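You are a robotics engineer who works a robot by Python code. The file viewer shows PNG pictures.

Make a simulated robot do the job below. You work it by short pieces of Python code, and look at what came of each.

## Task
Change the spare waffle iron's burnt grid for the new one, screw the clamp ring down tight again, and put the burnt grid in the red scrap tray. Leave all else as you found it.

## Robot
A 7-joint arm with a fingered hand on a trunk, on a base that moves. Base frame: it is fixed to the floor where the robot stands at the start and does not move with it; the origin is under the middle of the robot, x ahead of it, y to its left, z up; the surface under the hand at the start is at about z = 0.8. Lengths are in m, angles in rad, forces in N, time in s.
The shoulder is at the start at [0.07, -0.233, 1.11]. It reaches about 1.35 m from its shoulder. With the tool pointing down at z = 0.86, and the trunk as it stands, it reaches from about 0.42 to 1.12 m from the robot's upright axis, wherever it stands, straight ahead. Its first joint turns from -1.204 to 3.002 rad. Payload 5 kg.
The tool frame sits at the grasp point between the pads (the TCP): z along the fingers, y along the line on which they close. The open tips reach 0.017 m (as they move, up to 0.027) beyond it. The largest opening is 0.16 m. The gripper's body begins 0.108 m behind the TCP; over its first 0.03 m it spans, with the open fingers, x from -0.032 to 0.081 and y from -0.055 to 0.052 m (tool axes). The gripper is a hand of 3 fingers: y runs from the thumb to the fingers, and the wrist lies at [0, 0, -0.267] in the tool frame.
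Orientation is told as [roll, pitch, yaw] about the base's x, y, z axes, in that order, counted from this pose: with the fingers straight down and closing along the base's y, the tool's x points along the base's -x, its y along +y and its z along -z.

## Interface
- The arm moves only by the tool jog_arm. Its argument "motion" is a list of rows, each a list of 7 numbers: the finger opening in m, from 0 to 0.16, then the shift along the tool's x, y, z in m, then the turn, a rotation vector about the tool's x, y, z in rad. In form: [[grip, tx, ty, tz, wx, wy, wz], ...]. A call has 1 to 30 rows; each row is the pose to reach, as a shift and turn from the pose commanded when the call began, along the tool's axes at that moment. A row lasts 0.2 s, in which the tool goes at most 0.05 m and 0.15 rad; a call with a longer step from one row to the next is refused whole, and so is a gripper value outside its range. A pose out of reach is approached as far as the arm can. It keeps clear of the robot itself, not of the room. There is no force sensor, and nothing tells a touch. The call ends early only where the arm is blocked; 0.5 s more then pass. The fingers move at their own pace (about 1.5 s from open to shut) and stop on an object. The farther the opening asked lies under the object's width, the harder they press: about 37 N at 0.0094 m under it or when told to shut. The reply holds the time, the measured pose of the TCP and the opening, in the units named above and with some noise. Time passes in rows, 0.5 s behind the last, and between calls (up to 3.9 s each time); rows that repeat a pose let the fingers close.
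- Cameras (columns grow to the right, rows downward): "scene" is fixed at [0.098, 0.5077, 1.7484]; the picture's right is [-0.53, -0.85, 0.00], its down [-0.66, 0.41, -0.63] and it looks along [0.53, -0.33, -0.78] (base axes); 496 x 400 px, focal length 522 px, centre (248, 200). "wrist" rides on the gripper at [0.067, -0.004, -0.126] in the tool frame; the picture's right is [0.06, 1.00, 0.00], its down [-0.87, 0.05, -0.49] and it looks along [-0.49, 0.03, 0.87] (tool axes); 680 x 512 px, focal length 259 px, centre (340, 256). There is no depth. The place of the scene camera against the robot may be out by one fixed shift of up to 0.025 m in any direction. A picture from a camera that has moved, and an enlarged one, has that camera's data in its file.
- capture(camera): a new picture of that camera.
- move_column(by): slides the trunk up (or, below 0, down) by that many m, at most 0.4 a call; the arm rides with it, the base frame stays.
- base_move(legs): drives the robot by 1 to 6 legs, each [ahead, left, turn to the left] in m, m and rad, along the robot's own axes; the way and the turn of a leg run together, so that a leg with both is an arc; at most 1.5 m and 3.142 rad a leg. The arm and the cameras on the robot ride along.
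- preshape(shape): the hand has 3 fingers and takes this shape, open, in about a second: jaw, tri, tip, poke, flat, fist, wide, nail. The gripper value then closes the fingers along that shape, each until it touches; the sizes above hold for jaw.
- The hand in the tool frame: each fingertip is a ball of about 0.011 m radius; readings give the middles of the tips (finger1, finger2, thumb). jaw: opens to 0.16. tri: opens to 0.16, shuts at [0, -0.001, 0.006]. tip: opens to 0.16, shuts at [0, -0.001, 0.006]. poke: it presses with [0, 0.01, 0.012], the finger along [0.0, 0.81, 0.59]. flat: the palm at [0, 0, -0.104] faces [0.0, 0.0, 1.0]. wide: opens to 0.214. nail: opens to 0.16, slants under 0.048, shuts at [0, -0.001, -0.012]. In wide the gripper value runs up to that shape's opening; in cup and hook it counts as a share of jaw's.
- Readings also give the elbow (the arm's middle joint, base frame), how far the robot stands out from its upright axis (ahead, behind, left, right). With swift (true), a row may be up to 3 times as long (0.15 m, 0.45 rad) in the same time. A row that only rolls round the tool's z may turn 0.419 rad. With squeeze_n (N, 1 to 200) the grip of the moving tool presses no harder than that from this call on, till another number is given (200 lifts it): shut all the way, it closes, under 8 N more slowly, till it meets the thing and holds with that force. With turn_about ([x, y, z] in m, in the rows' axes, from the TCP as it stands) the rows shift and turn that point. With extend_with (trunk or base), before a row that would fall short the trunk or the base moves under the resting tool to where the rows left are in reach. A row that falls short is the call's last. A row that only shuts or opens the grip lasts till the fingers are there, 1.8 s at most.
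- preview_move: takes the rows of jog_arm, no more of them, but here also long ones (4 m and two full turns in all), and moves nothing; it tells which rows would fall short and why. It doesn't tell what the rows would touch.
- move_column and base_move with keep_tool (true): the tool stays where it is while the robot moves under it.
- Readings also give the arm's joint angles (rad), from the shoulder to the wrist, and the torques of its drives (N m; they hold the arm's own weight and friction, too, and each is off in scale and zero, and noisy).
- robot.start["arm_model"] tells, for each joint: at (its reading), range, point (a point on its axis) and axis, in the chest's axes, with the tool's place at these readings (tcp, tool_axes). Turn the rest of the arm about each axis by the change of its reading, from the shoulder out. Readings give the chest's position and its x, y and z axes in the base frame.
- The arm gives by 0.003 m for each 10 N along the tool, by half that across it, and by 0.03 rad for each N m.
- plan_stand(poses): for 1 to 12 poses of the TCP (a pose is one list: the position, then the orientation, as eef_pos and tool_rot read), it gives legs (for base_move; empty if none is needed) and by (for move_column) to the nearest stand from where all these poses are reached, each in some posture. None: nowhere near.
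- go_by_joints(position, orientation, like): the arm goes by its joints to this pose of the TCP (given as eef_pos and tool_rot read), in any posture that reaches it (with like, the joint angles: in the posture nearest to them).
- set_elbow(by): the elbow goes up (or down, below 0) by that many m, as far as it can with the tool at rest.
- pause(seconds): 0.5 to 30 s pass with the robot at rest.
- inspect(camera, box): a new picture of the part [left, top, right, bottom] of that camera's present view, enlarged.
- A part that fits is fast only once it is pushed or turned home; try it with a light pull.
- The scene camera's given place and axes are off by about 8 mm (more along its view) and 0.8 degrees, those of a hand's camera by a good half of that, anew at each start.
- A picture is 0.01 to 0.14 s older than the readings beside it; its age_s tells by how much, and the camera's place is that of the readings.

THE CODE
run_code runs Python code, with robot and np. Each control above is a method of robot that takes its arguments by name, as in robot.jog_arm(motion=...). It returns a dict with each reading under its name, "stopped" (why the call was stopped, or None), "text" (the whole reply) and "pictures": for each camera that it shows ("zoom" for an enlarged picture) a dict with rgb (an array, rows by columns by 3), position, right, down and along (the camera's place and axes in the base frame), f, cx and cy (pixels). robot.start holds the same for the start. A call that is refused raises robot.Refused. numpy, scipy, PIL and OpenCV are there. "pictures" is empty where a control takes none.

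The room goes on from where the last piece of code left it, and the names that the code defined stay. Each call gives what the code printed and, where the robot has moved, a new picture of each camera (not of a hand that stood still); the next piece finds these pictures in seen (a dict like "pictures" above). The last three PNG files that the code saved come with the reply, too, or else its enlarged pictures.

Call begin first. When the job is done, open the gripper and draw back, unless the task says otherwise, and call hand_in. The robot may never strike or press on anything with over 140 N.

Request:
begin()

```text
The code runs in /workdir/runs/start0.
time: 0.0
eef_pos: [0.5738, 0.1259, 0.9941]
tool_rot: [0.002, 0.003, -0.001]
opening: 0.16
shape: jaw
fingertips: [[0.0151, 0.09, 0.0073], [-0.0159, 0.0901, 0.0076], [0.0003, -0.0919, 0.0045]]
joint angles: [2.19, 0.188, -1.733, 1.976, -1.279, 0.538, 1.817]
joint torques: [44.78, 4.28, 14.63, -7.21, 0.3, -0.19, -0.67]
elbow: [0.5277, -0.3029, 1.4301]
trunk travel left (down, up): [-0.5, 0.44]
robot x, y, heading: [0.0001, -0.0005, 0.001]
stands out: [0.633, 0.28, 0.28, 0.384]
chest position: [0.005, -0.0027, 1.1099]
chest axes: [[1.0, 0.0, -0.0042], [0.0, 1.0, 0.0017], [0.0042, -0.0017, 1.0]]
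at 0 s; pictures: scene, wrist
```

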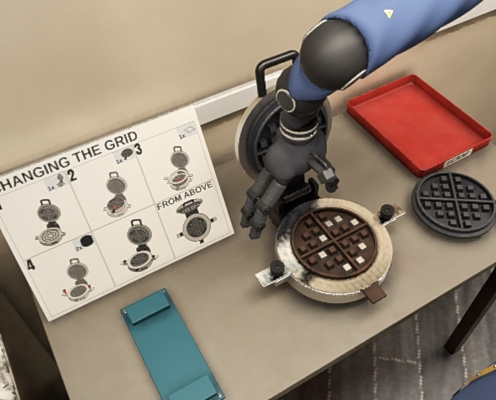

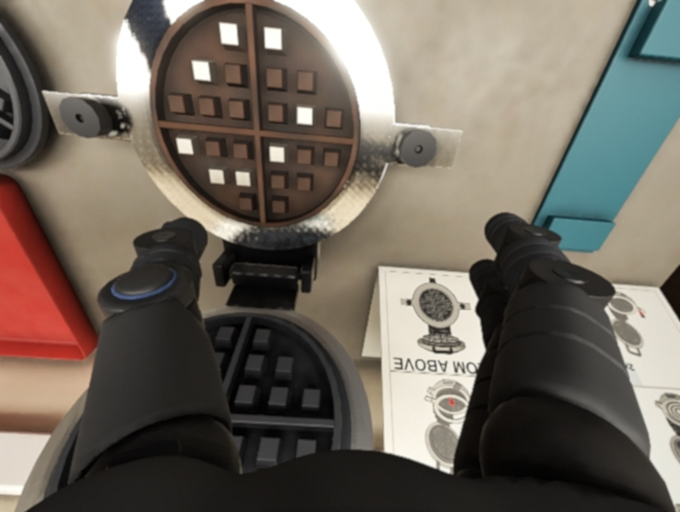

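```python
from PIL import Image
import cv2
print(robot.start.keys())
print(robot.start['arm_model'])
for k,v in robot.start['pictures'].items():
    print(k,{a:b for a,b in v.items() if a!='rgb'})
r=robot.inspect(camera='scene',box=[0,100,240,325])
print(r['text'])
r=robot.inspect(camera='scene',box=[240,170,420,315])
r=robot.inspect(camera='scene',box=[330,60,496,250])
```

```text
dict_keys(['stopped', 'text', 'time', 'eef_pos', 'tool_rot', 'opening', 'shape', 'fingertips', 'joint angles', 'joint torques', 'elbow', 'trunk travel left (down, up)', 'robot x, y, heading', 'stands out', 'chest position', 'chest axes', 'pictures', 'arm_model'])
{'at': [2.19109, 0.18832, -1.73381, 1.97536, -1.27985, 0.53826, 1.81636], 'range': [[-1.15192, 2.96706], [-0.40143, 2.56563], [-2.56563, 2.56563], [0.03491, 2.51327], [-1.46608, 1.46608], [-2.00713, 2.00713], [-3.00197, 3.00197]], 'point': [[0.0654, -0.1433, 0.0011], [0.0654, -0.2313, 0.0012], [0.1996, -0.2627, 0.098], [0.5221, -0.2994, 0.323], [0.5157, 0.1176, 0.2367], [0.5632, 0.1291, 0.1562], [0.5636, 0.129, 0.1012]], 'axis': [[0.0, -1.0, 0.0017], [0.5847, -0.0014, -0.8112], [0.7969, -0.1863, 0.5747], [-0.5523, 0.1608, 0.818], [0.8289, 0.2103, 0.5183], [-0.2434, 0.9699, -0.0043], [0.0074, -0.0026, -1.0]], 'slides': [False, False, False, False, False, False, False], 'tcp': [0.5652, 0.1285, -0.1106], 'tool_axes': [[-1.0, -0.0004, -0.0074], [-0.0003, 1.0, -0.0026], [0.0074, -0.0026, -1.0]]}
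scene {'position': array([0.098 , 0.5077, 1.7484]), 'right': array([-0.5257, -0.8506,  0.    ]), 'down': array([-0.6626,  0.4095, -0.6271]), 'along': array([ 0.5334, -0.3297, -0.7789]), 'f': 521.7, 'cx': 248.0, 'cy': 200.0, 'age_s': 0.072}
wrist {'position': array([0.5068, 0.1208, 1.1218]), 'right': array([-0.0628,  0.998 ,  0.0017]), 'down': array([0.8694, 0.0539, 0.4913]), 'along': array([ 0.4901,  0.0324, -0.871 ]), 'f': 259.1, 'cx': 340.0, 'cy': 256.0, 'age_s': 0.024}
1.78 times; it has an f, cx and cy of its own
at 0 s; pictures: 002_zoom.png, 003_zoom.png, 004_zoom.png
```

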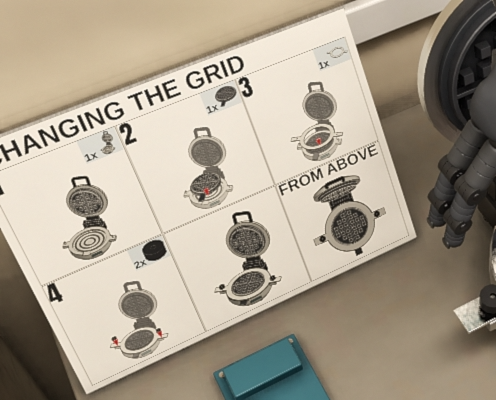

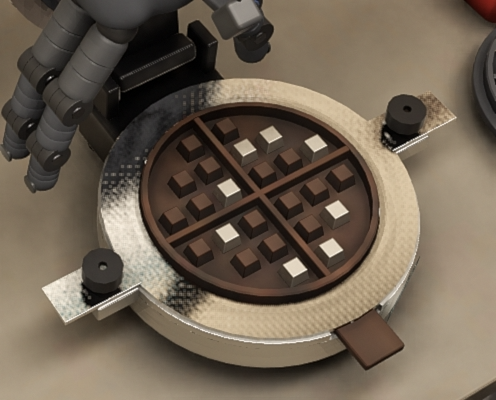

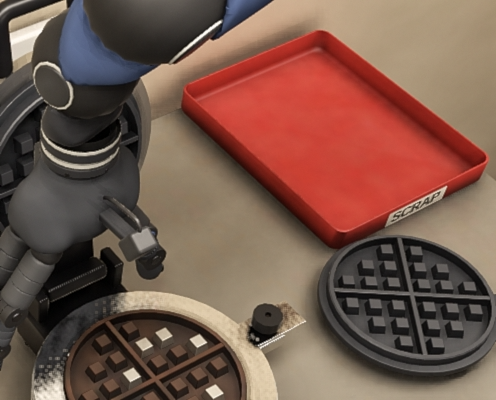

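```python
def zoom(cam,box,name=None):
    r=robot.inspect(camera=cam,box=box)
    p=r['pictures']['zoom']
    if name: Image.fromarray(p['rgb']).save(name)
    return p
ims=[]
for b in [[10,165,90,265],[75,140,155,240],[140,118,220,218],[35,225,120,320],[100,205,180,295],[150,178,235,263]]:
    p=zoom('scene',b); ims.append(cv2.resize(p['rgb'],(600,int(600*p['rgb'].shape[0]/p['rgb'].shape[1])),interpolation=cv2.INTER_CUBIC))
    print(p['rgb'].shape)
h=min(i.shape[0] for i in ims)
Image.fromarray(np.hstack([i[:h] for i in ims[:3]])).save('a.png')
Image.fromarray(np.hstack([i[:h] for i in ims[3:]])).save('b.png')
```

```text
(400, 496, 3)
(400, 496, 3)
(400, 496, 3)
(400, 496, 3)
(400, 496, 3)
(400, 496, 3)
at 0 s; pictures: a.png, b.png
```

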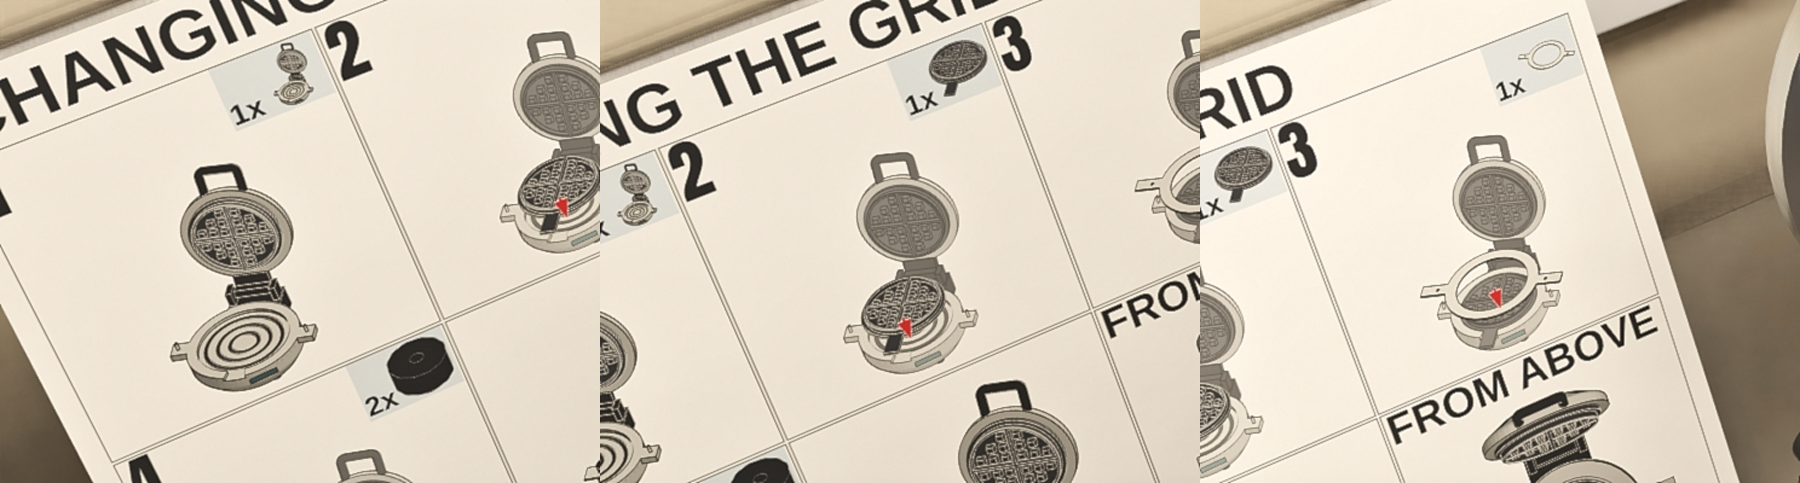

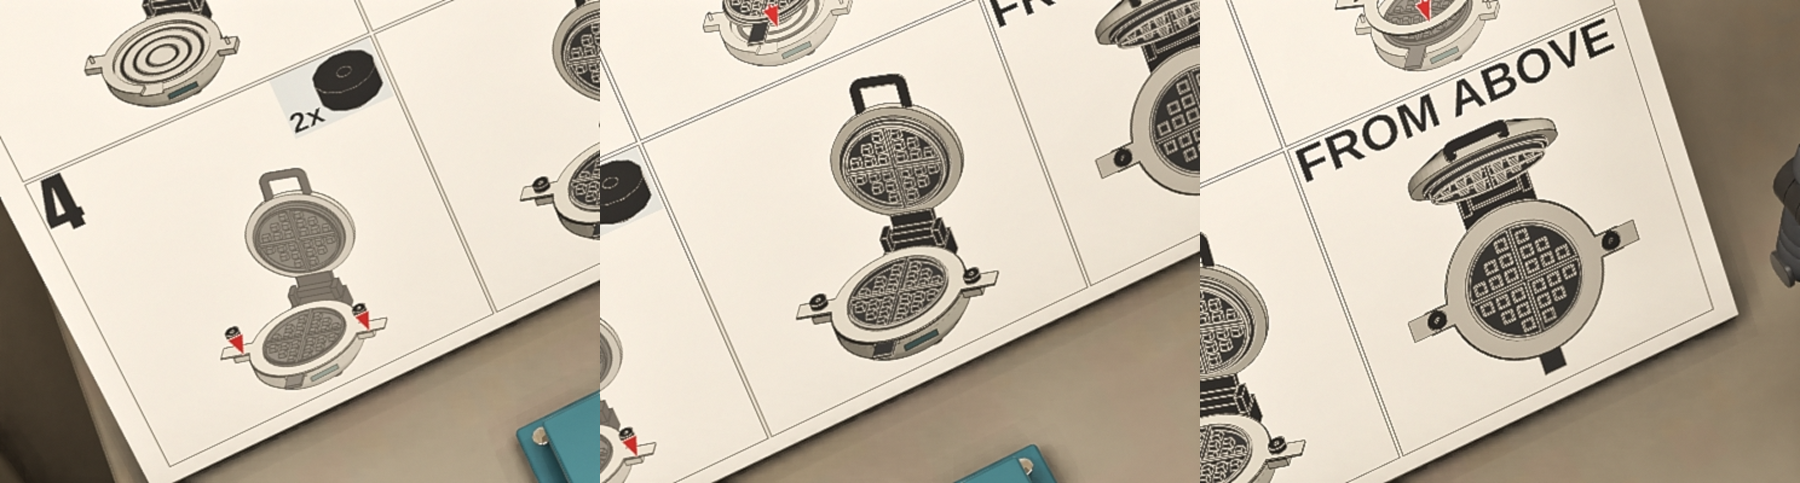

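```python
from scipy.spatial.transform import Rotation as Rot
np.set_printoptions(precision=4,suppress=True,linewidth=150)
R0=np.diag([-1.,1.,-1.])
def rpy2R(rpy): return Rot.from_euler('xyz',rpy).as_matrix()@R0
def R2rpy(R): return Rot.from_matrix(R@R0.T).as_euler('xyz')
def ray(p,u,v):
    d=np.array(p['along'])+np.array(p['right'])*(u-p['cx'])/p['f']+np.array(p['down'])*(v-p['cy'])/p['f']
    return np.array(p['position']),d/np.linalg.norm(d)
def onz(p,u,v,z):
    o,d=ray(p,u,v); return o+d*(z-o[2])/d[2]
def proj(p,X):
    d=np.array(X)-np.array(p['position'])
    a=d@np.array(p['along'])
    return np.stack([p['cx']+p['f']*(d@np.array(p['right']))/a,p['cy']+p['f']*(d@np.array(p['down']))/a],-1)
def tri(obs):
    A=np.zeros((3,3));b=np.zeros(3)
    for p,u,v in obs:
        o,d=ray(p,u,v);M=np.eye(3)-np.outer(d,d);A+=M;b+=M@o
    X=np.linalg.solve(A,b)
    return X,[np.round(proj(p,X)-[u,v],1) for p,u,v in obs]
S0=robot.start['pictures']['scene'];W0=robot.start['pictures']['wrist']
print('nutL',tri([(S0,277,267),(W0,418,149)]))
print('nutR',tri([(S0,387.5,209),(W0,79,117)]))
print('centre',tri([(S0,334.5,239),(W0,256,133)]))
for n,(u,v) in dict(newgrid=(454,202),tray=(420,122),tealA=(148,305),tealB=(192,392),tab=(373,292),front1=(262,399),front2=(495,265)).items():
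    print(n,onz(S0,u,v,0.8))
p=zoom('wrist',[20,60,180,180]);p=zoom('wrist',[340,90,500,210]); p=zoom('scene',[100,280,250,400])
```

```text
nutL (array([0.5253, 0.1851, 0.8861]), [array([-3.2, -1.9]), array([-3.1, -8.3])])
nutR (array([ 0.527 , -0.111 ,  0.8595]), [array([-0.1,  0.2]), array([-0.5,  0.1])])
centre (array([0.5267, 0.0407, 0.8615]), [array([-3. ,  0.3]), array([-6.4, -4.3])])
newgrid [ 0.4904 -0.2983  0.8   ]
tray [ 0.7336 -0.4216  0.8   ]
tealA [0.6228 0.4194 0.8   ]
tealB [0.423  0.4253 0.8   ]
tab [0.4078 0.0159 0.8   ]
front1 [0.3463 0.3248 0.8   ]
front2 [ 0.3215 -0.2463  0.8   ]
at 0 s; pictures: 011_zoom.png, 012_zoom.png, 013_zoom.png
```

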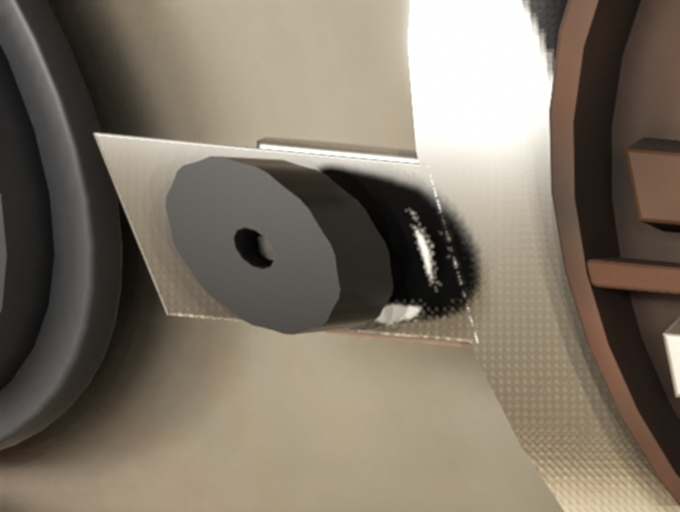

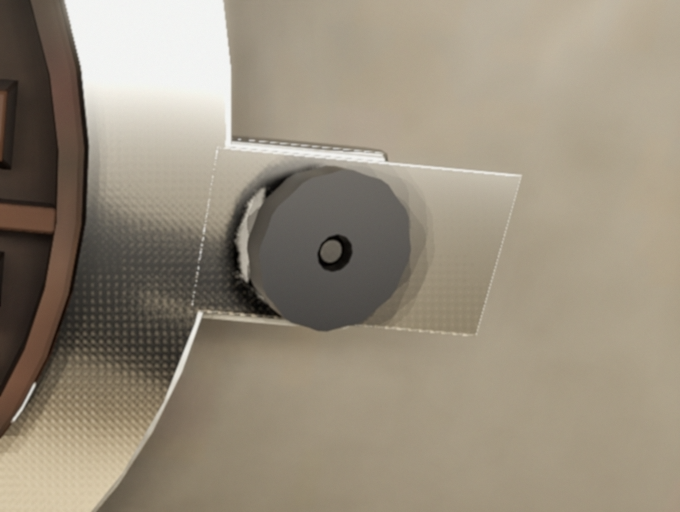

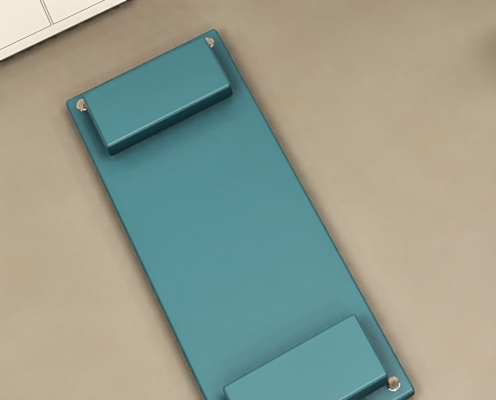

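```python
class St: pass
st=St()
st.last=robot.start
st.p=np.array(robot.start['eef_pos']);st.R=rpy2R(robot.start['tool_rot']);st.g=0.16
def meas(r=None):
    r=r or st.last
    return np.array(r['eef_pos']),rpy2R(r['tool_rot'])
def sync():
    st.p,st.R=meas()
def rep(r=None):
    r=r or st.last
    print('t',r['time'],'pos',np.array(r['eef_pos']),'rot',np.array(r['tool_rot']),'open',r['opening'],'stop',r['stopped'],'| cmd',st.p,R2rpy(st.R))
    print('   q',np.array(r['joint angles']),'tq',np.array(r['joint torques']))
def run_rows(poses,**kw):
    # poses: list of (grip,pos,R) absolute
    for i in range(0,len(poses),30):
        ch=poses[i:i+30];rows=[]
        for g,p,R in ch:
            rows.append([float(g)]+list(map(float,st.R.T@(p-st.p)))+list(map(float,Rot.from_matrix(st.R.T@R).as_rotvec())))
        r=robot.jog_arm(motion=rows,**kw);st.last=r
        st.g,st.p,st.R=ch[-1][0],np.array(ch[-1][1]),ch[-1][2]
        if r['stopped']:
            print('STOPPED',r['text']);sync();return r
    return r
def path(p0,Ra,p1,Rb,g,v=0.03,w=0.12):
    rv=Rot.from_matrix(Ra.T@Rb).as_rotvec()
    n=int(max(1,np.ceil(np.linalg.norm(p1-p0)/v),np.ceil(np.linalg.norm(rv)/w)))
    return [(g,p0+(p1-p0)*k/n,Ra@Rot.from_rotvec(rv*k/n).as_matrix()) for k in range(1,n+1)]
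def move(p=None,rpy=None,g=None,v=0.03,w=0.12,R=None,hold=1,**kw):
    p=st.p if p is None else np.array(p,float)
    if R is None: R=st.R if rpy is None else rpy2R(rpy)
    g=st.g if g is None else g
    ps=path(st.p,st.R,p,R,g,v,w); ps+= [ps[-1]]*hold
    return run_rows(ps,**kw)
views={}
def snap(name,cam='wrist'):
    r=robot.capture(camera=cam);p=r['pictures'][cam]
    p=dict(p);p['eef']=meas(r) if 'eef_pos' in r else meas()
    views[name]=p;return p
r=move([0.45,0.126,1.02],[0,0,0]);rep()
print(r['text'])
r=robot.capture(camera='wrist');print(r.keys(),r['text'])
```

```text
t 2.4 pos [0.4462 0.1248 1.0224] rot [-0.002 -0.005 -0.001] open 0.16 stop None | cmd [0.45  0.126 1.02 ] [ 0.  0. -0.]
   q [ 2.286  0.185 -1.616  2.192 -1.197  0.606  2.108] tq [38.65  5.24 13.04 -8.74  0.21 -0.26 -0.68]
time: 2.4
eef_pos: [0.4462, 0.1248, 1.0224]
tool_rot: [-0.002, -0.005, -0.001]
opening: 0.16
shape: jaw
fingertips: [[0.0156, 0.0901, 0.0065], [-0.015, 0.0902, 0.0065], [0.0003, -0.0919, 0.0045]]
joint angles: [2.286, 0.185, -1.616, 2.192, -1.197, 0.606, 2.108]
joint torques: [38.65, 5.24, 13.04, -8.74, 0.21, -0.26, -0.68]
elbow: [0.4945, -0.3007, 1.4752]
joints allow a turn about the tool's z of: [0.873, -5.236]
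trunk travel left (down, up): [-0.5, 0.44]
robot x, y, heading: [0.0001, -0.0005, 0.001]
stands out: [0.595, 0.28, 0.28, 0.384]
chest position: [0.0033, -0.002, 1.1106]
chest axes: [[1.0, 0.0, -0.0035], [0.0, 1.0, 0.0016], [0.0035, -0.0016, 1.0]]
dict_keys(['stopped', 'text', 'taken', 'pictures']) taken
at 2 s; pictures: scene, wrist
```

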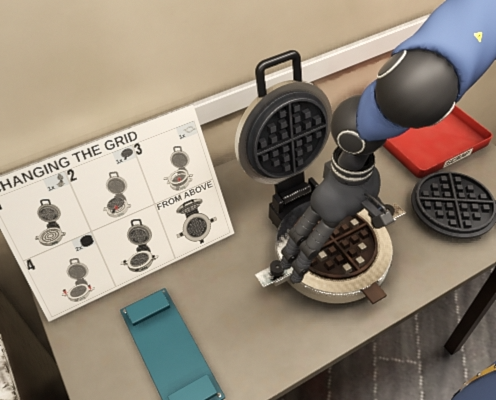

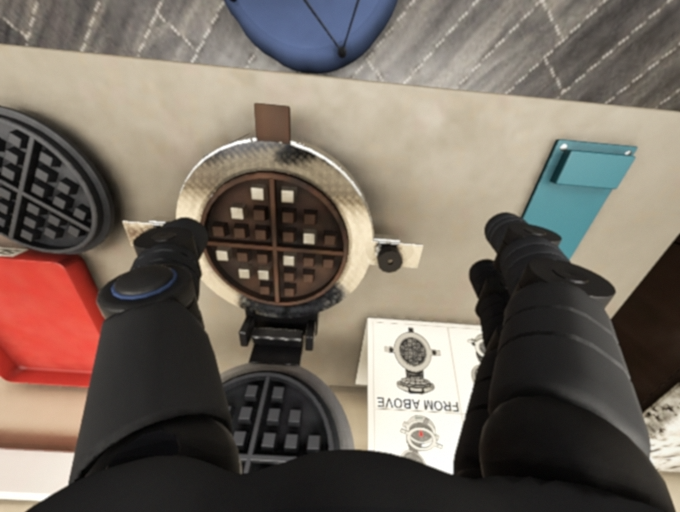

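```python
def goto(p=None,rpy=None,R=None,g=None,it=1,**kw):
    p=st.p.copy() if p is None else np.array(p,float)
    if R is None: R=st.R if rpy is None else rpy2R(rpy)
    r=move(p,R=R,g=g,**kw)
    for i in range(it):
        if r['stopped']: break
        mp,mR=meas()
        if np.linalg.norm(mp-p)<0.0007 and Rot.from_matrix(mR.T@R).magnitude()<0.005: break
        sync(); r=move(p,R=R,hold=0)
    return r
def save(p,name): Image.fromarray(p['rgb']).save(name)
snap('v1')
goto([0.45,-0.05,1.02],[0,0,0]);rep();snap('v2')
goto([0.45,-0.25,1.02],[0,0,0]);rep();snap('v3')
save(views['v2'],'a.png');save(views['v3'],'b.png')
```

```text
t 4.8 pos [ 0.4515 -0.0511  1.0191] rot [-0.002 -0.003 -0.001] open 0.1601 stop None | cmd [ 0.45 -0.05  1.02] [ 0.  0. -0.]
   q [ 2.339  0.522 -1.693  2.405 -1.23   0.632  1.953] tq [34.52 -6.29 11.49 -9.16  0.17 -0.18 -0.63]
t 7.4 pos [ 0.4491 -0.2502  1.0207] rot [ 0.005 -0.003  0.   ] open 0.1601 stop None | cmd [ 0.45 -0.25  1.02] [ 0.  0. -0.]
   q [ 2.621  0.894 -2.046  2.496 -1.297  0.67   1.541] tq [ 25.   -20.7   10.97  -9.03   0.33  -0.23  -0.72]
at 7 s; pictures: scene, wrist, a.png, b.png
```

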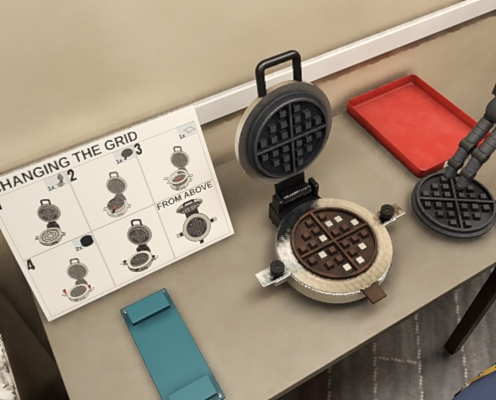

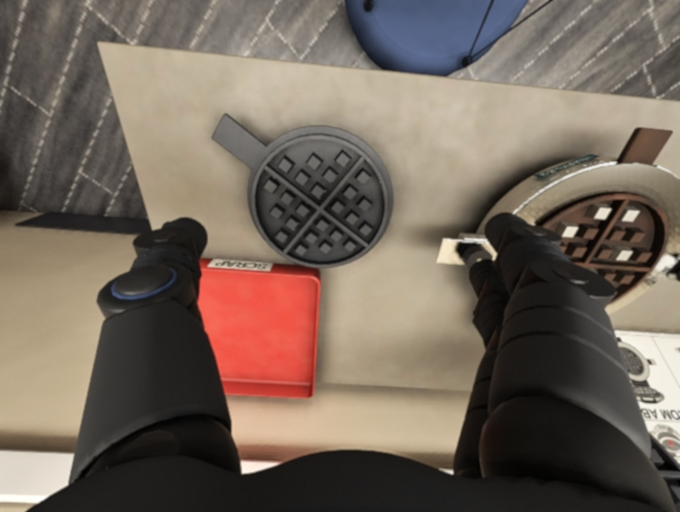

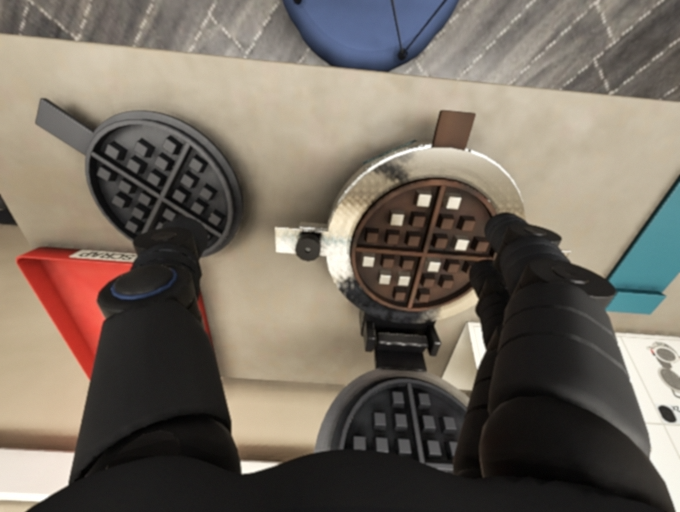

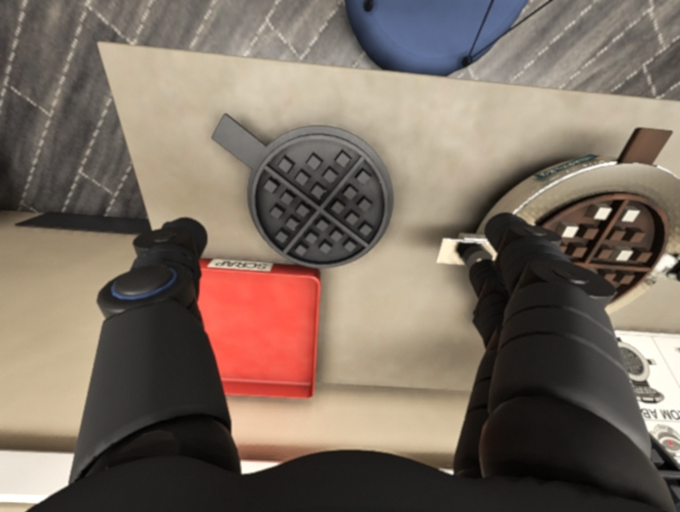

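```python
views['z3a']=zoom('wrist',[200,100,410,275]);views['z3b']=zoom('wrist',[520,110,680,230]);views['z3c']=zoom('wrist',[420,190,560,295])
```

```text
at 7 s; pictures: 025_zoom.png, 026_zoom.png, 027_zoom.png
```

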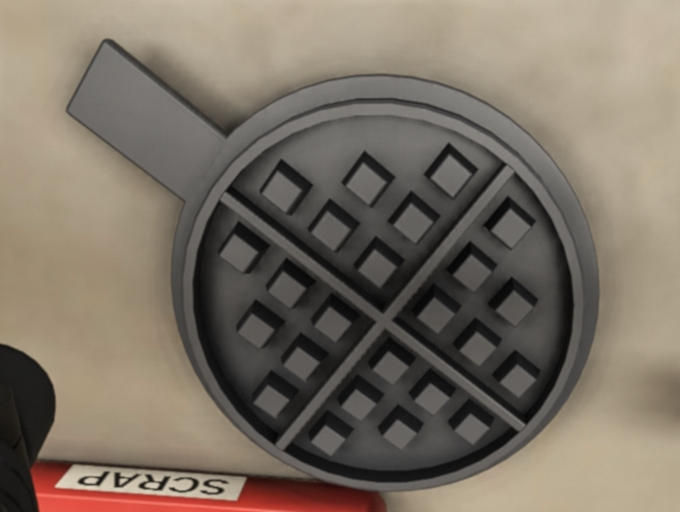

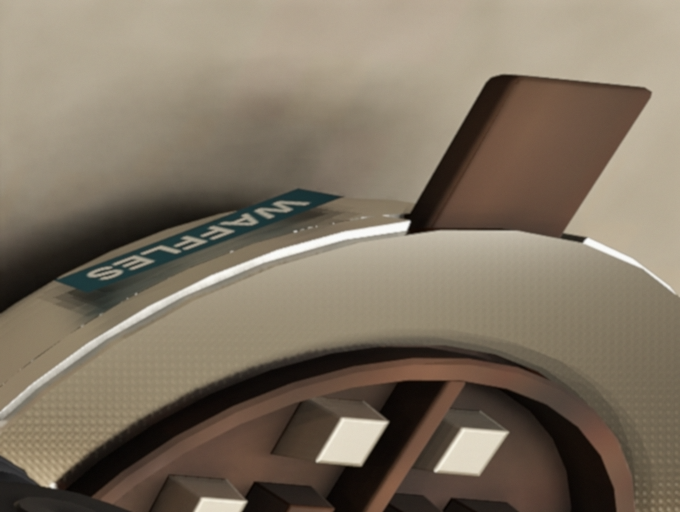

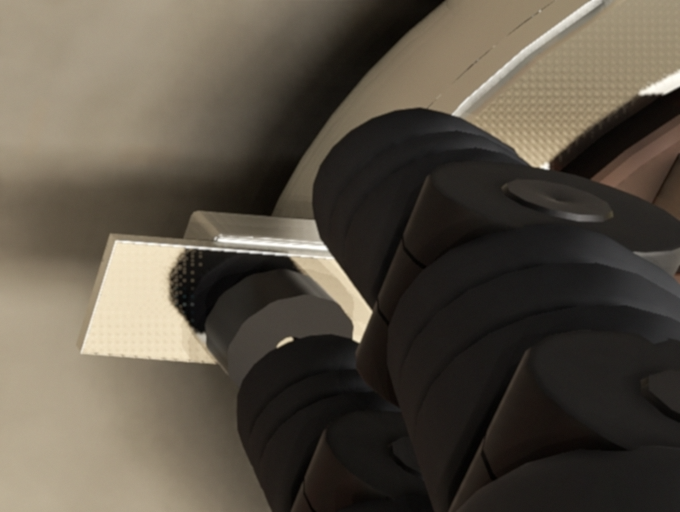

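```python
snap('s1','scene')
views['s1a']=zoom('scene',[245,170,415,310]);views['s1b']=zoom('scene',[248,240,331,307]);views['s1c']=zoom('scene',[335,255,418,322])
```

```text
at 7 s; pictures: 029_zoom.png, 030_zoom.png, 031_zoom.png
```

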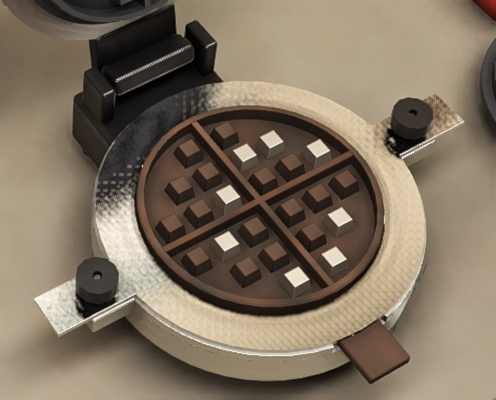

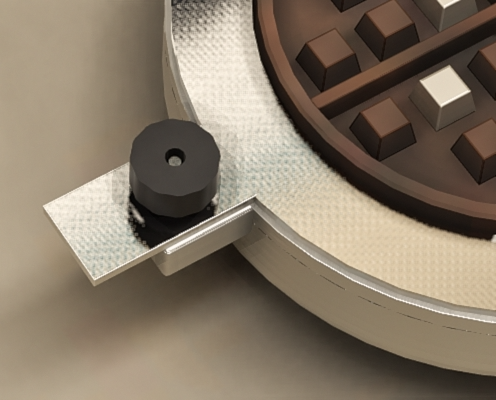

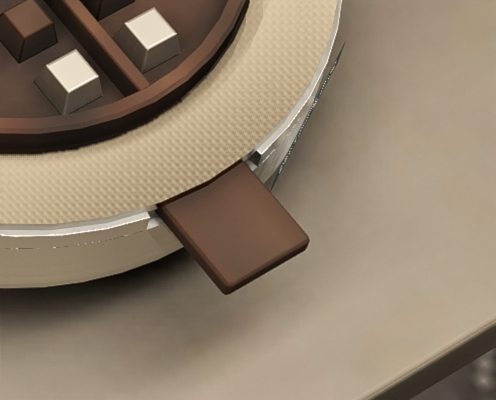

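```python
goto([0.48,0.04,1.02],[0,0,0]);rep();snap('v4')
goto([0.50,0.04,0.98],[0,0.3,0]);rep();snap('v5')
goto([0.48,-0.03,1.0],[0,0,np.pi/2]);rep();snap('v6')
print(st.last['text'])
for k,n in zip(['v4','v5','v6'],'abc'): save(views[k],n+'.png')
```

```text
t 10.4 pos [0.4808 0.0426 1.0196] rot [-0.001  0.003 -0.001] open 0.1601 stop None | cmd [0.48 0.04 1.02] [0. 0. 0.]
   q [ 2.431  0.321 -1.84   2.257 -1.038  0.637  1.998] tq [35.9   1.31 11.2  -9.04  0.2  -0.25 -0.66]
t 12.1 pos [0.5009 0.0398 0.9786] rot [0.005 0.298 0.005] open 0.1601 stop None | cmd [0.5  0.04 0.98] [0.  0.3 0. ]
   q [ 2.293  0.318 -1.932  2.108 -1.019  0.813  1.843] tq [42.37  0.13 14.04 -7.21  0.71  0.33 -0.6 ]
t 15.9 pos [ 0.4791 -0.0294  0.9999] rot [0.01  0.    1.573] open 0.1601 stop None | cmd [ 0.48 -0.03  1.  ] [0.     0.     1.5708]
   q [ 2.522  0.414 -2.004  2.349 -0.941  0.611  0.368] tq [33.85 -3.82 10.75 -8.74  0.18 -0.15 -0.62]
time: 15.9
eef_pos: [0.4791, -0.0294, 0.9999]
tool_rot: [0.01, 0.0, 1.573]
opening: 0.1601
shape: jaw
fingertips: [[0.0156, 0.0901, 0.0065], [-0.015, 0.0902, 0.0065], [0.0003, -0.0919, 0.0045]]
joint angles: [2.522, 0.414, -2.004, 2.349, -0.941, 0.611, 0.368]
joint torques: [33.85, -3.82, 10.75, -8.74, 0.18, -0.15, -0.62]
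elbow: [0.3885, -0.4243, 1.5317]
joints allow a turn about the tool's z of: [2.618, -3.316]
trunk travel left (down, up): [-0.5, 0.44]
robot x, y, heading: [0.0001, -0.0005, 0.001]
stands out: [0.585, 0.28, 0.28, 0.524]
chest position: [0.0032, -0.0034, 1.1097]
chest axes: [[1.0, -0.0001, -0.0033], [0.0001, 1.0, 0.0028], [0.0033, -0.0028, 1.0]]
at 16 s; pictures: scene, wrist, a.png, b.png, c.png
```

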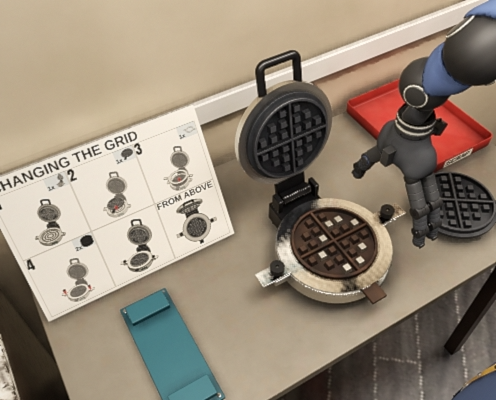

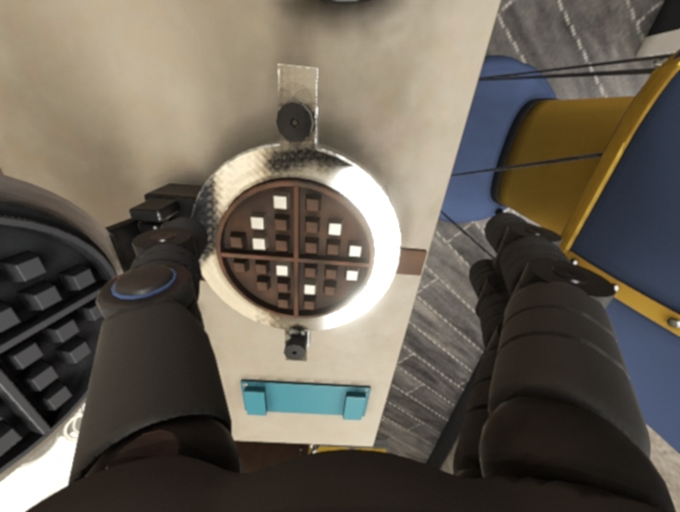

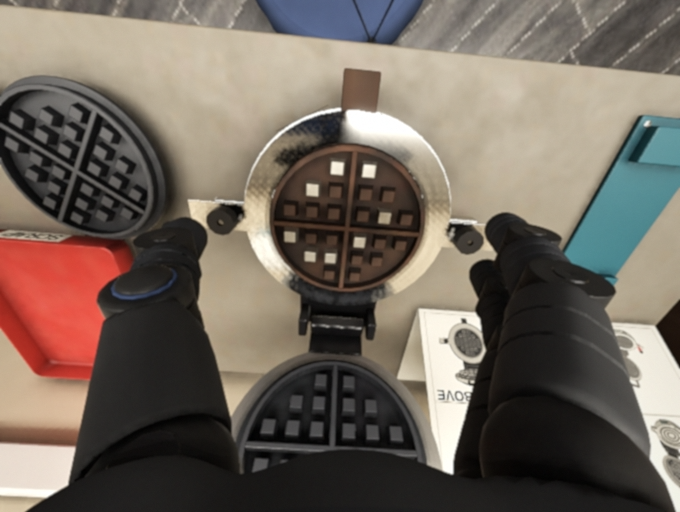

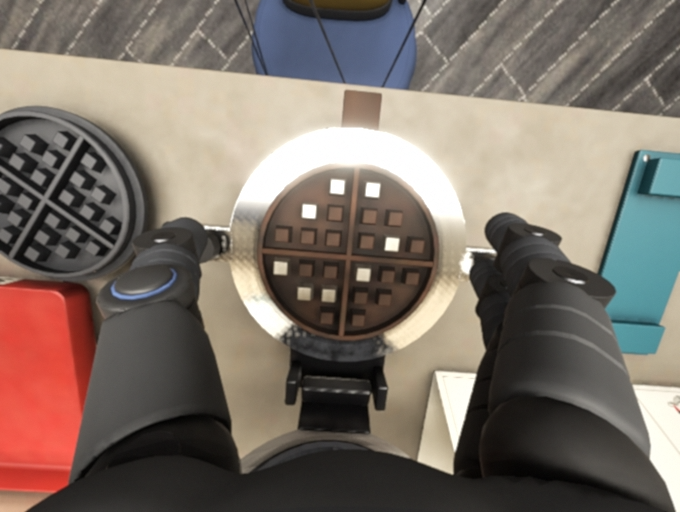

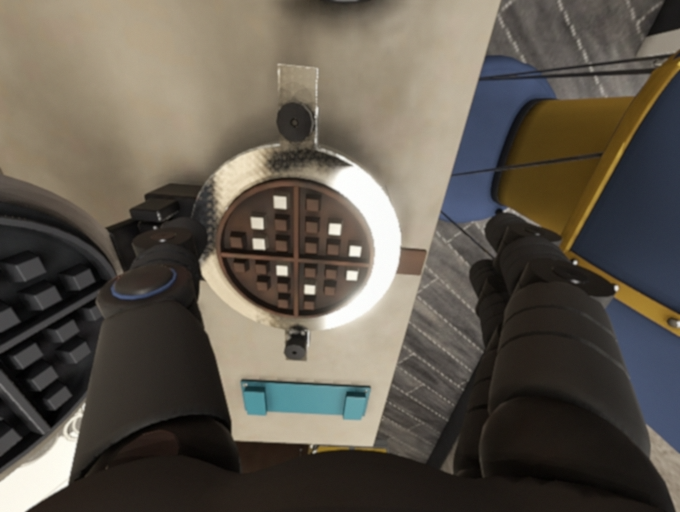

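```python
move([0.49,0.04,1.02],[0,0,np.pi*0.75],w=0.14);rep();snap('v7')
move([0.51,0.04,1.0],[0,0,np.pi],w=0.14);rep();snap('v8')
move([0.49,0.10,1.0],[0,0,np.pi*1.5],w=0.14);rep();snap('v9')
print(st.last['text'])
for k,n in zip(['v7','v8','v9'],'abc'): save(views[k],n+'.png')
```

```text
t 17.8 pos [0.4898 0.0405 1.0225] rot [ 0.005 -0.003  2.353] open 0.1601 stop None | cmd [0.49 0.04 1.02] [0.     0.     2.3562]
   q [ 2.548  0.286 -1.988  2.243 -0.88   0.667 -0.36 ] tq [32.7   0.59 10.42 -9.65  0.17 -0.07 -0.6 ]
t 19.4 pos [0.5097 0.0403 1.0013] rot [ 0.002 -0.008 -3.138] open 0.1601 stop None | cmd [0.51 0.04 1.  ] [0.     0.     3.1416]
   q [ 2.548  0.255 -2.065  2.222 -0.82   0.635 -1.173] tq [34.57  3.04 10.46 -8.78  0.27 -0.31 -0.56]
t 22.2 pos [0.4903 0.0998 1.0004] rot [-0.007 -0.004 -1.575] open 0.1601 stop None | cmd [0.49 0.1  1.  ] [ 0.      0.     -1.5708]
   q [ 2.623  0.119 -2.098  2.189 -0.653  0.663 -2.611] tq [ 31.85   8.25   8.09 -10.29   0.15  -0.11  -0.66]
time: 22.2
eef_pos: [0.4903, 0.0998, 1.0004]
tool_rot: [-0.007, -0.004, -1.575]
opening: 0.1601
shape: jaw
fingertips: [[0.0156, 0.0901, 0.0065], [-0.015, 0.0902, 0.0065], [0.0003, -0.0919, 0.0045]]
joint angles: [2.623, 0.119, -2.098, 2.189, -0.653, 0.663, -2.611]
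joint torques: [31.85, 8.25, 8.09, -10.29, 0.15, -0.11, -0.66]
elbow: [0.3648, -0.2644, 1.5853]
joints allow a turn about the tool's z of: [5.585, -0.349]
trunk travel left (down, up): [-0.5, 0.44]
robot x, y, heading: [0.0001, -0.0005, 0.001]
stands out: [0.593, 0.28, 0.28, 0.369]
chest position: [0.0037, -0.0022, 1.1089]
chest axes: [[1.0, 0.0, -0.0032], [0.0, 1.0, 0.0017], [0.0032, -0.0017, 1.0]]
at 22 s; pictures: scene, wrist, a.png, b.png, c.png
```

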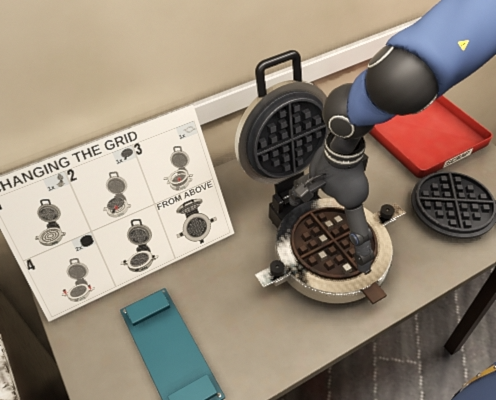

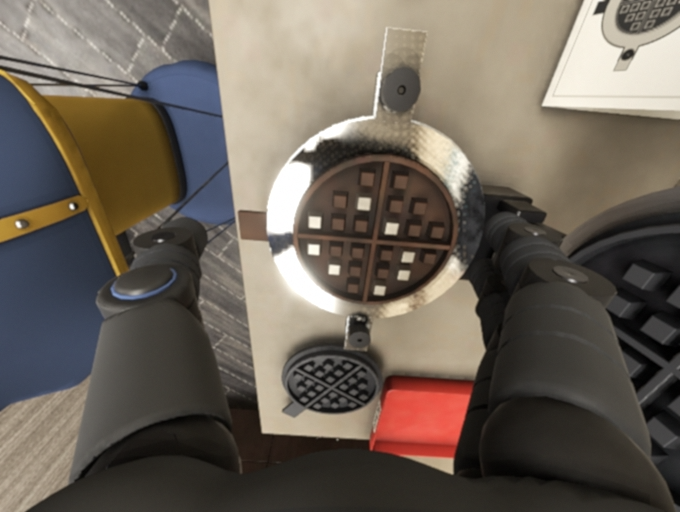

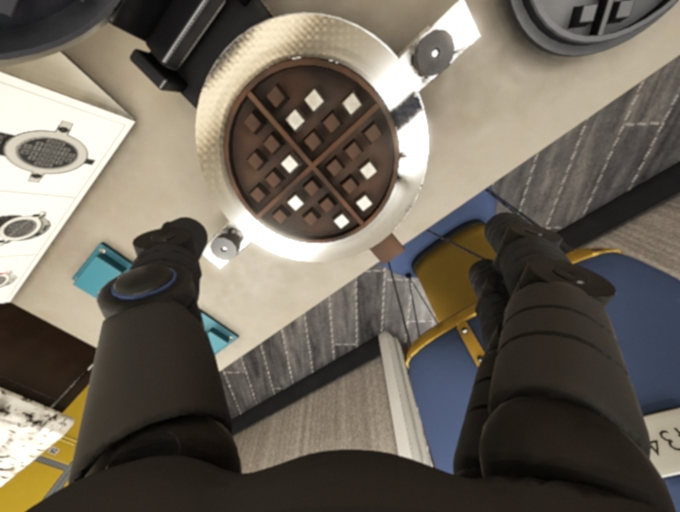

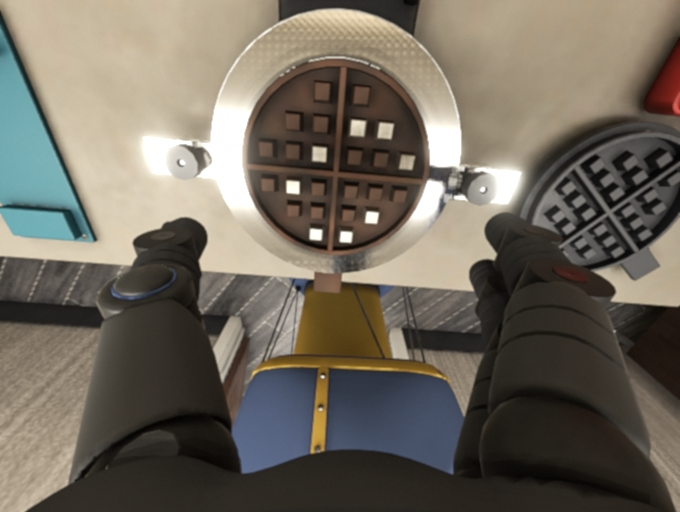

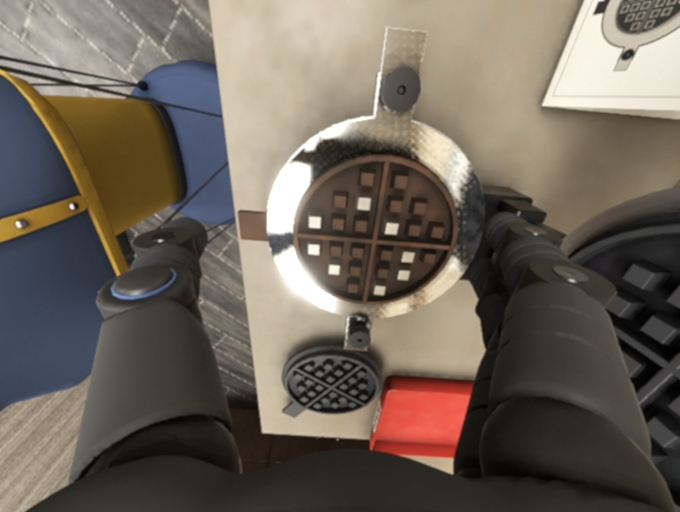

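```python
from scipy.optimize import least_squares
from scipy import ndimage as ndi
views['v0']=dict(W0);views['v0']['eef']=(np.array(robot.start['eef_pos']),rpy2R(robot.start['tool_rot']))
init=[(336,168),(369,171),(313,190),(385,218),(290,237),(310,257),(330,258),(359,242)]
P=np.array([onz(views['v4'],u,v,0.865) for u,v in init])
def blobs(p):
    g=p['rgb'].astype(float)
    m=(g.min(2)>150)
    l,n=ndi.label(m);out=[]
    for i,s in enumerate(ndi.find_objects(l)):
        a=(l[s]==i+1)
        if 40<a.sum()<700:
            v=g[s].min(2)*a
            top=np.percentile(v[a],80)
            w=np.clip((v-0.8*top)/(0.1*top),0,1)
            cy,cx=ndi.center_of_mass(w); out.append((cx+s[1].start+0.5,cy+s[0].start+0.5))
    return np.array(out)
obs=[]
for k in ['v0','v1','v2','v4','v5','v6','v7','v8','v9']:
    b=blobs(views[k]);pr=proj(views[k],P)
    # common shift
    d=b[None]-pr[:,None];j=np.linalg.norm(d,axis=2).argmin(1);sh=np.median(d[np.arange(8),j],0)
    d=b[None]-(pr+sh)[:,None];j=np.linalg.norm(d,axis=2).argmin(1)
    for i in range(8):
        if np.linalg.norm(d[i,j[i]])<5: obs.append((k,i,b[j[i]]))
    print(k,sh,np.linalg.norm(d[np.arange(8),j],axis=1))
    # cam in tool
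    ep,eR=views[k]['eef'];print('   ',eR.T@(views[k]['position']-ep),eR.T@views[k]['along'],eR.T@views[k]['right'])
```

```text
v0 [-5.2632 -6.5001] [2.0248 2.6196 2.3408 0.4291 1.0592 0.5423 1.4417 1.2461]
    [ 0.0674 -0.0049 -0.1275] [-0.4927  0.0312  0.8696] [0.0638 0.9979 0.0005]
v1 [-2.3121  0.5644] [0.6076 1.0516 1.2238 1.8533 0.1768 0.6448 1.1429 0.6072]
    [ 0.066  -0.0033 -0.1266] [-0.4906  0.0298  0.8709] [0.0634 0.9979 0.0016]
v2 [4.8448 1.4567] [1.6641 0.4615 0.8375 0.3853 0.6283 0.7527 0.072  0.2422]
    [ 0.0661 -0.0039 -0.1265] [-0.4925  0.0316  0.8698] [ 0.0629  0.9979 -0.0007]
v4 [0.3201 0.1662] [ 0.858   0.4075  0.8368 35.2636 27.6403  0.7662  0.1828  0.2241]
    [ 0.0672 -0.0053 -0.1277] [-0.4901  0.0309  0.8711] [0.0636 0.9979 0.0004]
v5 [-0.2318 -5.1551] [ 1.5215  0.3115  0.5187  0.3373  0.4371 34.7142 40.6357  1.0815]
    [ 0.067  -0.0045 -0.1255] [-0.4887  0.0302  0.872 ] [0.0622 0.9981 0.0004]
v6 [9.7516 7.165 ] [1.1659 1.0606 0.3688 1.5439 2.0285 2.3265 0.8783 0.6797]
    [ 0.0653 -0.0038 -0.1271] [-0.4913  0.0304  0.8704] [ 0.0618  0.9981 -0.    ]
v7 [11.2487  9.1942] [2.6101 2.2647 0.7172 1.4084 2.4591 3.6574 2.1906 0.2578]
    [ 0.0675 -0.0037 -0.1261] [-0.4902  0.0308  0.8709] [ 0.0609  0.9981 -0.0011]
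v8 [ 5.5884 14.224 ] [ 2.6759  2.1234  0.986   2.9258 36.9072  4.5577  3.2014  2.4436]
    [ 0.0668 -0.0044 -0.1244] [-0.492   0.0278  0.8701] [0.0603 0.9982 0.0022]
v9 [-4.1283 10.7058] [1.5447 1.6548 0.4729 3.1823 1.3761 1.7414 1.0245 1.3164]
    [ 0.0651 -0.0052 -0.1267] [-0.4888  0.0322  0.8718] [ 0.0634  0.998  -0.0011]
at 22 s; pictures: none, as the robot has not moved
```

```python
def camR(p): return np.array([p['right'],p['down'],p['along']]).T
def corr(p,x):
    R=camR(p);q=dict(p);q['position']=np.array(p['position'])+R@x[:3]
    R=R@Rot.from_rotvec(x[3:6]).as_matrix();q['right'],q['down'],q['along']=R.T
    return q
def res(x):
    X=x[6:].reshape(-1,3);cv={k:corr(views[k],x) for k in set(o[0] for o in obs)}
    return np.concatenate([proj(cv[k],X[i])-uv for k,i,uv in obs]+[x[:3]/0.005*0.3,x[3:6]/0.008*0.3])
s=least_squares(res,np.r_[np.zeros(6),P.ravel()])
print(s.x[:6]);print(s.x[6:].reshape(-1,3));rr=s.fun[:-6].reshape(-1,2)
for k in sorted(set(o[0] for o in obs)):
    m=[o[0]==k for o in obs];print(k,rr[m].mean(0),rr[m].std(0))
for i in range(3):
    p=robot.capture(camera='wrist')['pictures']['wrist'];print(p['position'],p['along'],p['right'])
for i in range(3):
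    r=robot.pause(seconds=0.5);p=robot.capture(camera='wrist')['pictures']['wrist'];print(r['eef_pos'],r['tool_rot'],p['position'],p['along'],p['right'])
```

```text
[ 0.0009  0.0006 -0.0044  0.0044 -0.015  -0.0039]
[[ 0.461   0.0345  0.8833]
 [ 0.4617  0.0663  0.8829]
 [ 0.4843  0.0102  0.8837]
 [ 0.5101  0.0889  0.8833]
 [ 0.5392 -0.0152  0.8836]
 [ 0.5639  0.008   0.8831]
 [ 0.5646  0.0321  0.8829]
 [ 0.5414  0.0644  0.8831]]
v0 [-0.2616 -0.1882] [0.3206 0.2259]
v1 [-0.1204  0.3192] [0.4036 0.4081]
v2 [-0.1301  0.142 ] [0.3876 0.215 ]
v4 [ 0.4696 -0.2212] [0.0797 0.1315]
v5 [0.4811 0.0654] [0.1348 0.2426]
v6 [-0.5967 -0.9837] [0.1385 0.1472]
v7 [-0.2027  0.438 ] [0.1461 0.2132]
v8 [0.2248 0.8117] [0.0863 0.2169]
v9 [ 0.442 -0.403] [0.3331 0.3374]
[0.4863 0.1654 1.1269] [ 0.024  -0.4924 -0.87  ] [ 0.9982  0.0592 -0.0061]
[0.4863 0.1654 1.1269] [ 0.024  -0.4924 -0.87  ] [ 0.9982  0.0592 -0.0061]
[0.4863 0.1654 1.1269] [ 0.024  -0.4924 -0.87  ] [ 0.9982  0.0592 -0.0061]
[0.4904, 0.1001, 1.0005] [-0.008, -0.004, -1.576] [0.4865 0.1655 1.1271] [ 0.0226 -0.4915 -0.8706] [ 0.9984  0.0564 -0.006 ]
[0.4903, 0.1, 1.0005] [-0.008, -0.004, -1.576] [0.4865 0.1655 1.1271] [ 0.0225 -0.4915 -0.8706] [ 0.9984  0.0562 -0.0059]
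[0.4903, 0.1, 1.0005] [-0.008, -0.004, -1.576] [0.4865 0.1654 1.1271] [ 0.0225 -0.4915 -0.8706] [ 0.9984  0.0562 -0.0059]
at 24 s; pictures: scene, wrist
```

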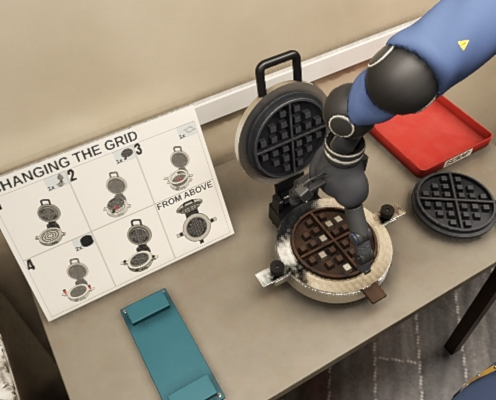

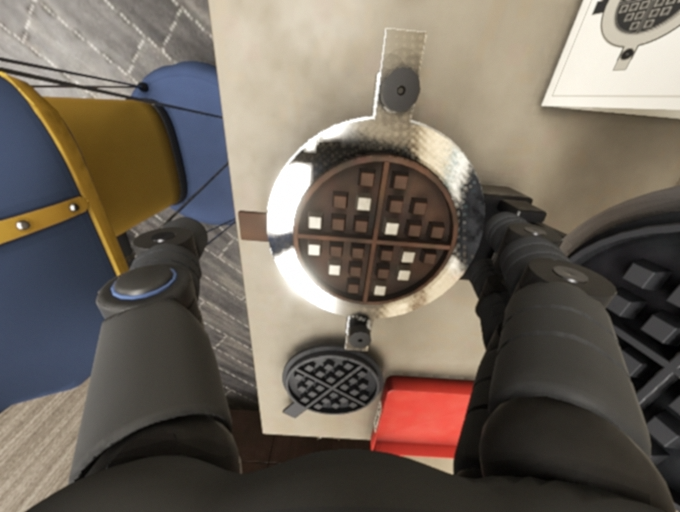

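```python
XC=s.x[:6].copy();PYR=s.x[6:].reshape(-1,3)
def C(k): return corr(views[k],XC)
def T(name,*o):
    X,e=tri([(C(k),u+.5,v+.5) for k,u,v in o]);print(name,X,' '.join(str(a) for a in e));return X
nL=T('nutL',('v0',418,149),('v6',295,352),('v9',401,89),('v8',181,162),('v7',224,249),('v4',466,240))
nR=T('nutR',('v0',79,117),('v6',294,122),('v9',358,340),('v8',483,189),('v7',435,53),('v4',220,222))
T('earL back',('v0',454,168),('v9',426,31),('v8',142,137),('v1',417,268))
T('earL front',('v0',462,130),('v9',386,28),('v8',151,173),('v1',423,245))
T('earR front',('v0',42,91),('v6',319,67),('v4',188,200),('v7',481,36),('v2',275,227),('v3',442,239))
T('earR back',('v0',59,134),('v6',278,65),('v7',463,1),('v2',277,254),('v3',437,263))
T('tab L',('v1',290,106),('v4',381,71),('v9',239,211),('v2',476,113),('v6',421,274),('v8',314,291))
T('tab R',('v1',254,103),('v4',344,69),('v9',241,239),('v2',441,110),('v6',426,250),('v8',339,292))
T('new centre',('v3',319,209),('v2',165,186),('v4',77,163),('v9',334,382))
T('new tab a',('v3',225,114),('v2',41,98),('v9',283,411))
T('new tab b',('v3',212,137),('v2',36,122),('v9',294,417))
T('table corner',('v3',97,42),('v9',262,434))
T('teal corner front right',('v1',557,140),('v4',641,116),('v6',370,386),('v8',95,241))
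T('teal corner back right',('v6',241,380),('v0',531,247),('v7',102,243))
T('lid centre',('v2',414,430),('v4',333,444),('v6',20,345))
```

```text
nutL [0.5282 0.1838 0.8941] [-1.5 -1.3] [-1.  -1.5] [-0.4 -0.3] [0.6 1.4] [ 0.4 -0.6] [3.8 1.7]
nutR [ 0.5215 -0.0862  0.8957] [ 1.5 -0.2] [-0.7 -0.5] [ 1.4 -0.1] [1.3 2.1] [-0.4  0.6] [ 0.3 -0.5]
earL back [0.5447 0.2239 0.8778] [-2.1 -0.4] [ 1.7 -3. ] [0.  0.9] [-0.   0.1]
earL front [0.5134 0.224  0.8777] [-0.2 -0.1] [ 0.  -2.9] [1.4 0.5] [-0.5  0.8]
earR front [ 0.505  -0.127   0.8758] [ 1.3 -0.6] [-2.4 -2.3] [ 0.  -1.6] [-0.5 -0.7] [-1.3 -0.5] [1.9 0.6]
earR back [ 0.5363 -0.1257  0.8787] [ 0.2 -1.5] [-1.4 -1.7] [-1.3 -3.8] [-1.  -2.3] [2.2 0.7]
tab L [0.3788 0.0687 0.8709] [-1.8  0.4] [0.1 0.1] [-1.7 -0.9] [-0.3 -0.7] [-1.4  0.1] [-0.3 -0.2]
tab R [0.3787 0.0361 0.871 ] [-0.4  0.9] [ 0.4 -0.6] [ 0.2 -0.9] [ 0.1 -0.2] [-0.2  0.1] [0.8 0.4]
new centre [ 0.4892 -0.2786  0.8246] [-0.6 -4.2] [-1.3  6.2] [6.  2.9] [-3.1  0.6]
new tab a [ 0.3923 -0.3861  0.8216] [-0.6  0.7] [1.6 0.3] [-0.5  0.3]
new tab b [ 0.4162 -0.4038  0.8227] [-0.1  0. ] [ 0.5 -0.3] [0.1 0.3]
table corner [ 0.3326 -0.5178  0.8035] [-0.1 -0.1] [0.  0.1]
teal corner front right [0.3957 0.3811 0.8069] [0.5 0.4] [ 1.3 -0.5] [-0.2  0.5] [ 2.1 -0.4]
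teal corner back right [0.659 0.401 0.79 ] [ 0.2 -0.5] [-1.  -0.8] [-2.   0.8]
lid centre [0.6767 0.043  1.0152] [ 6.3 17.2] [ -2.5 -15.9] [ 3.3 -4.3]
at 24 s; pictures: none, as the robot has not moved
```

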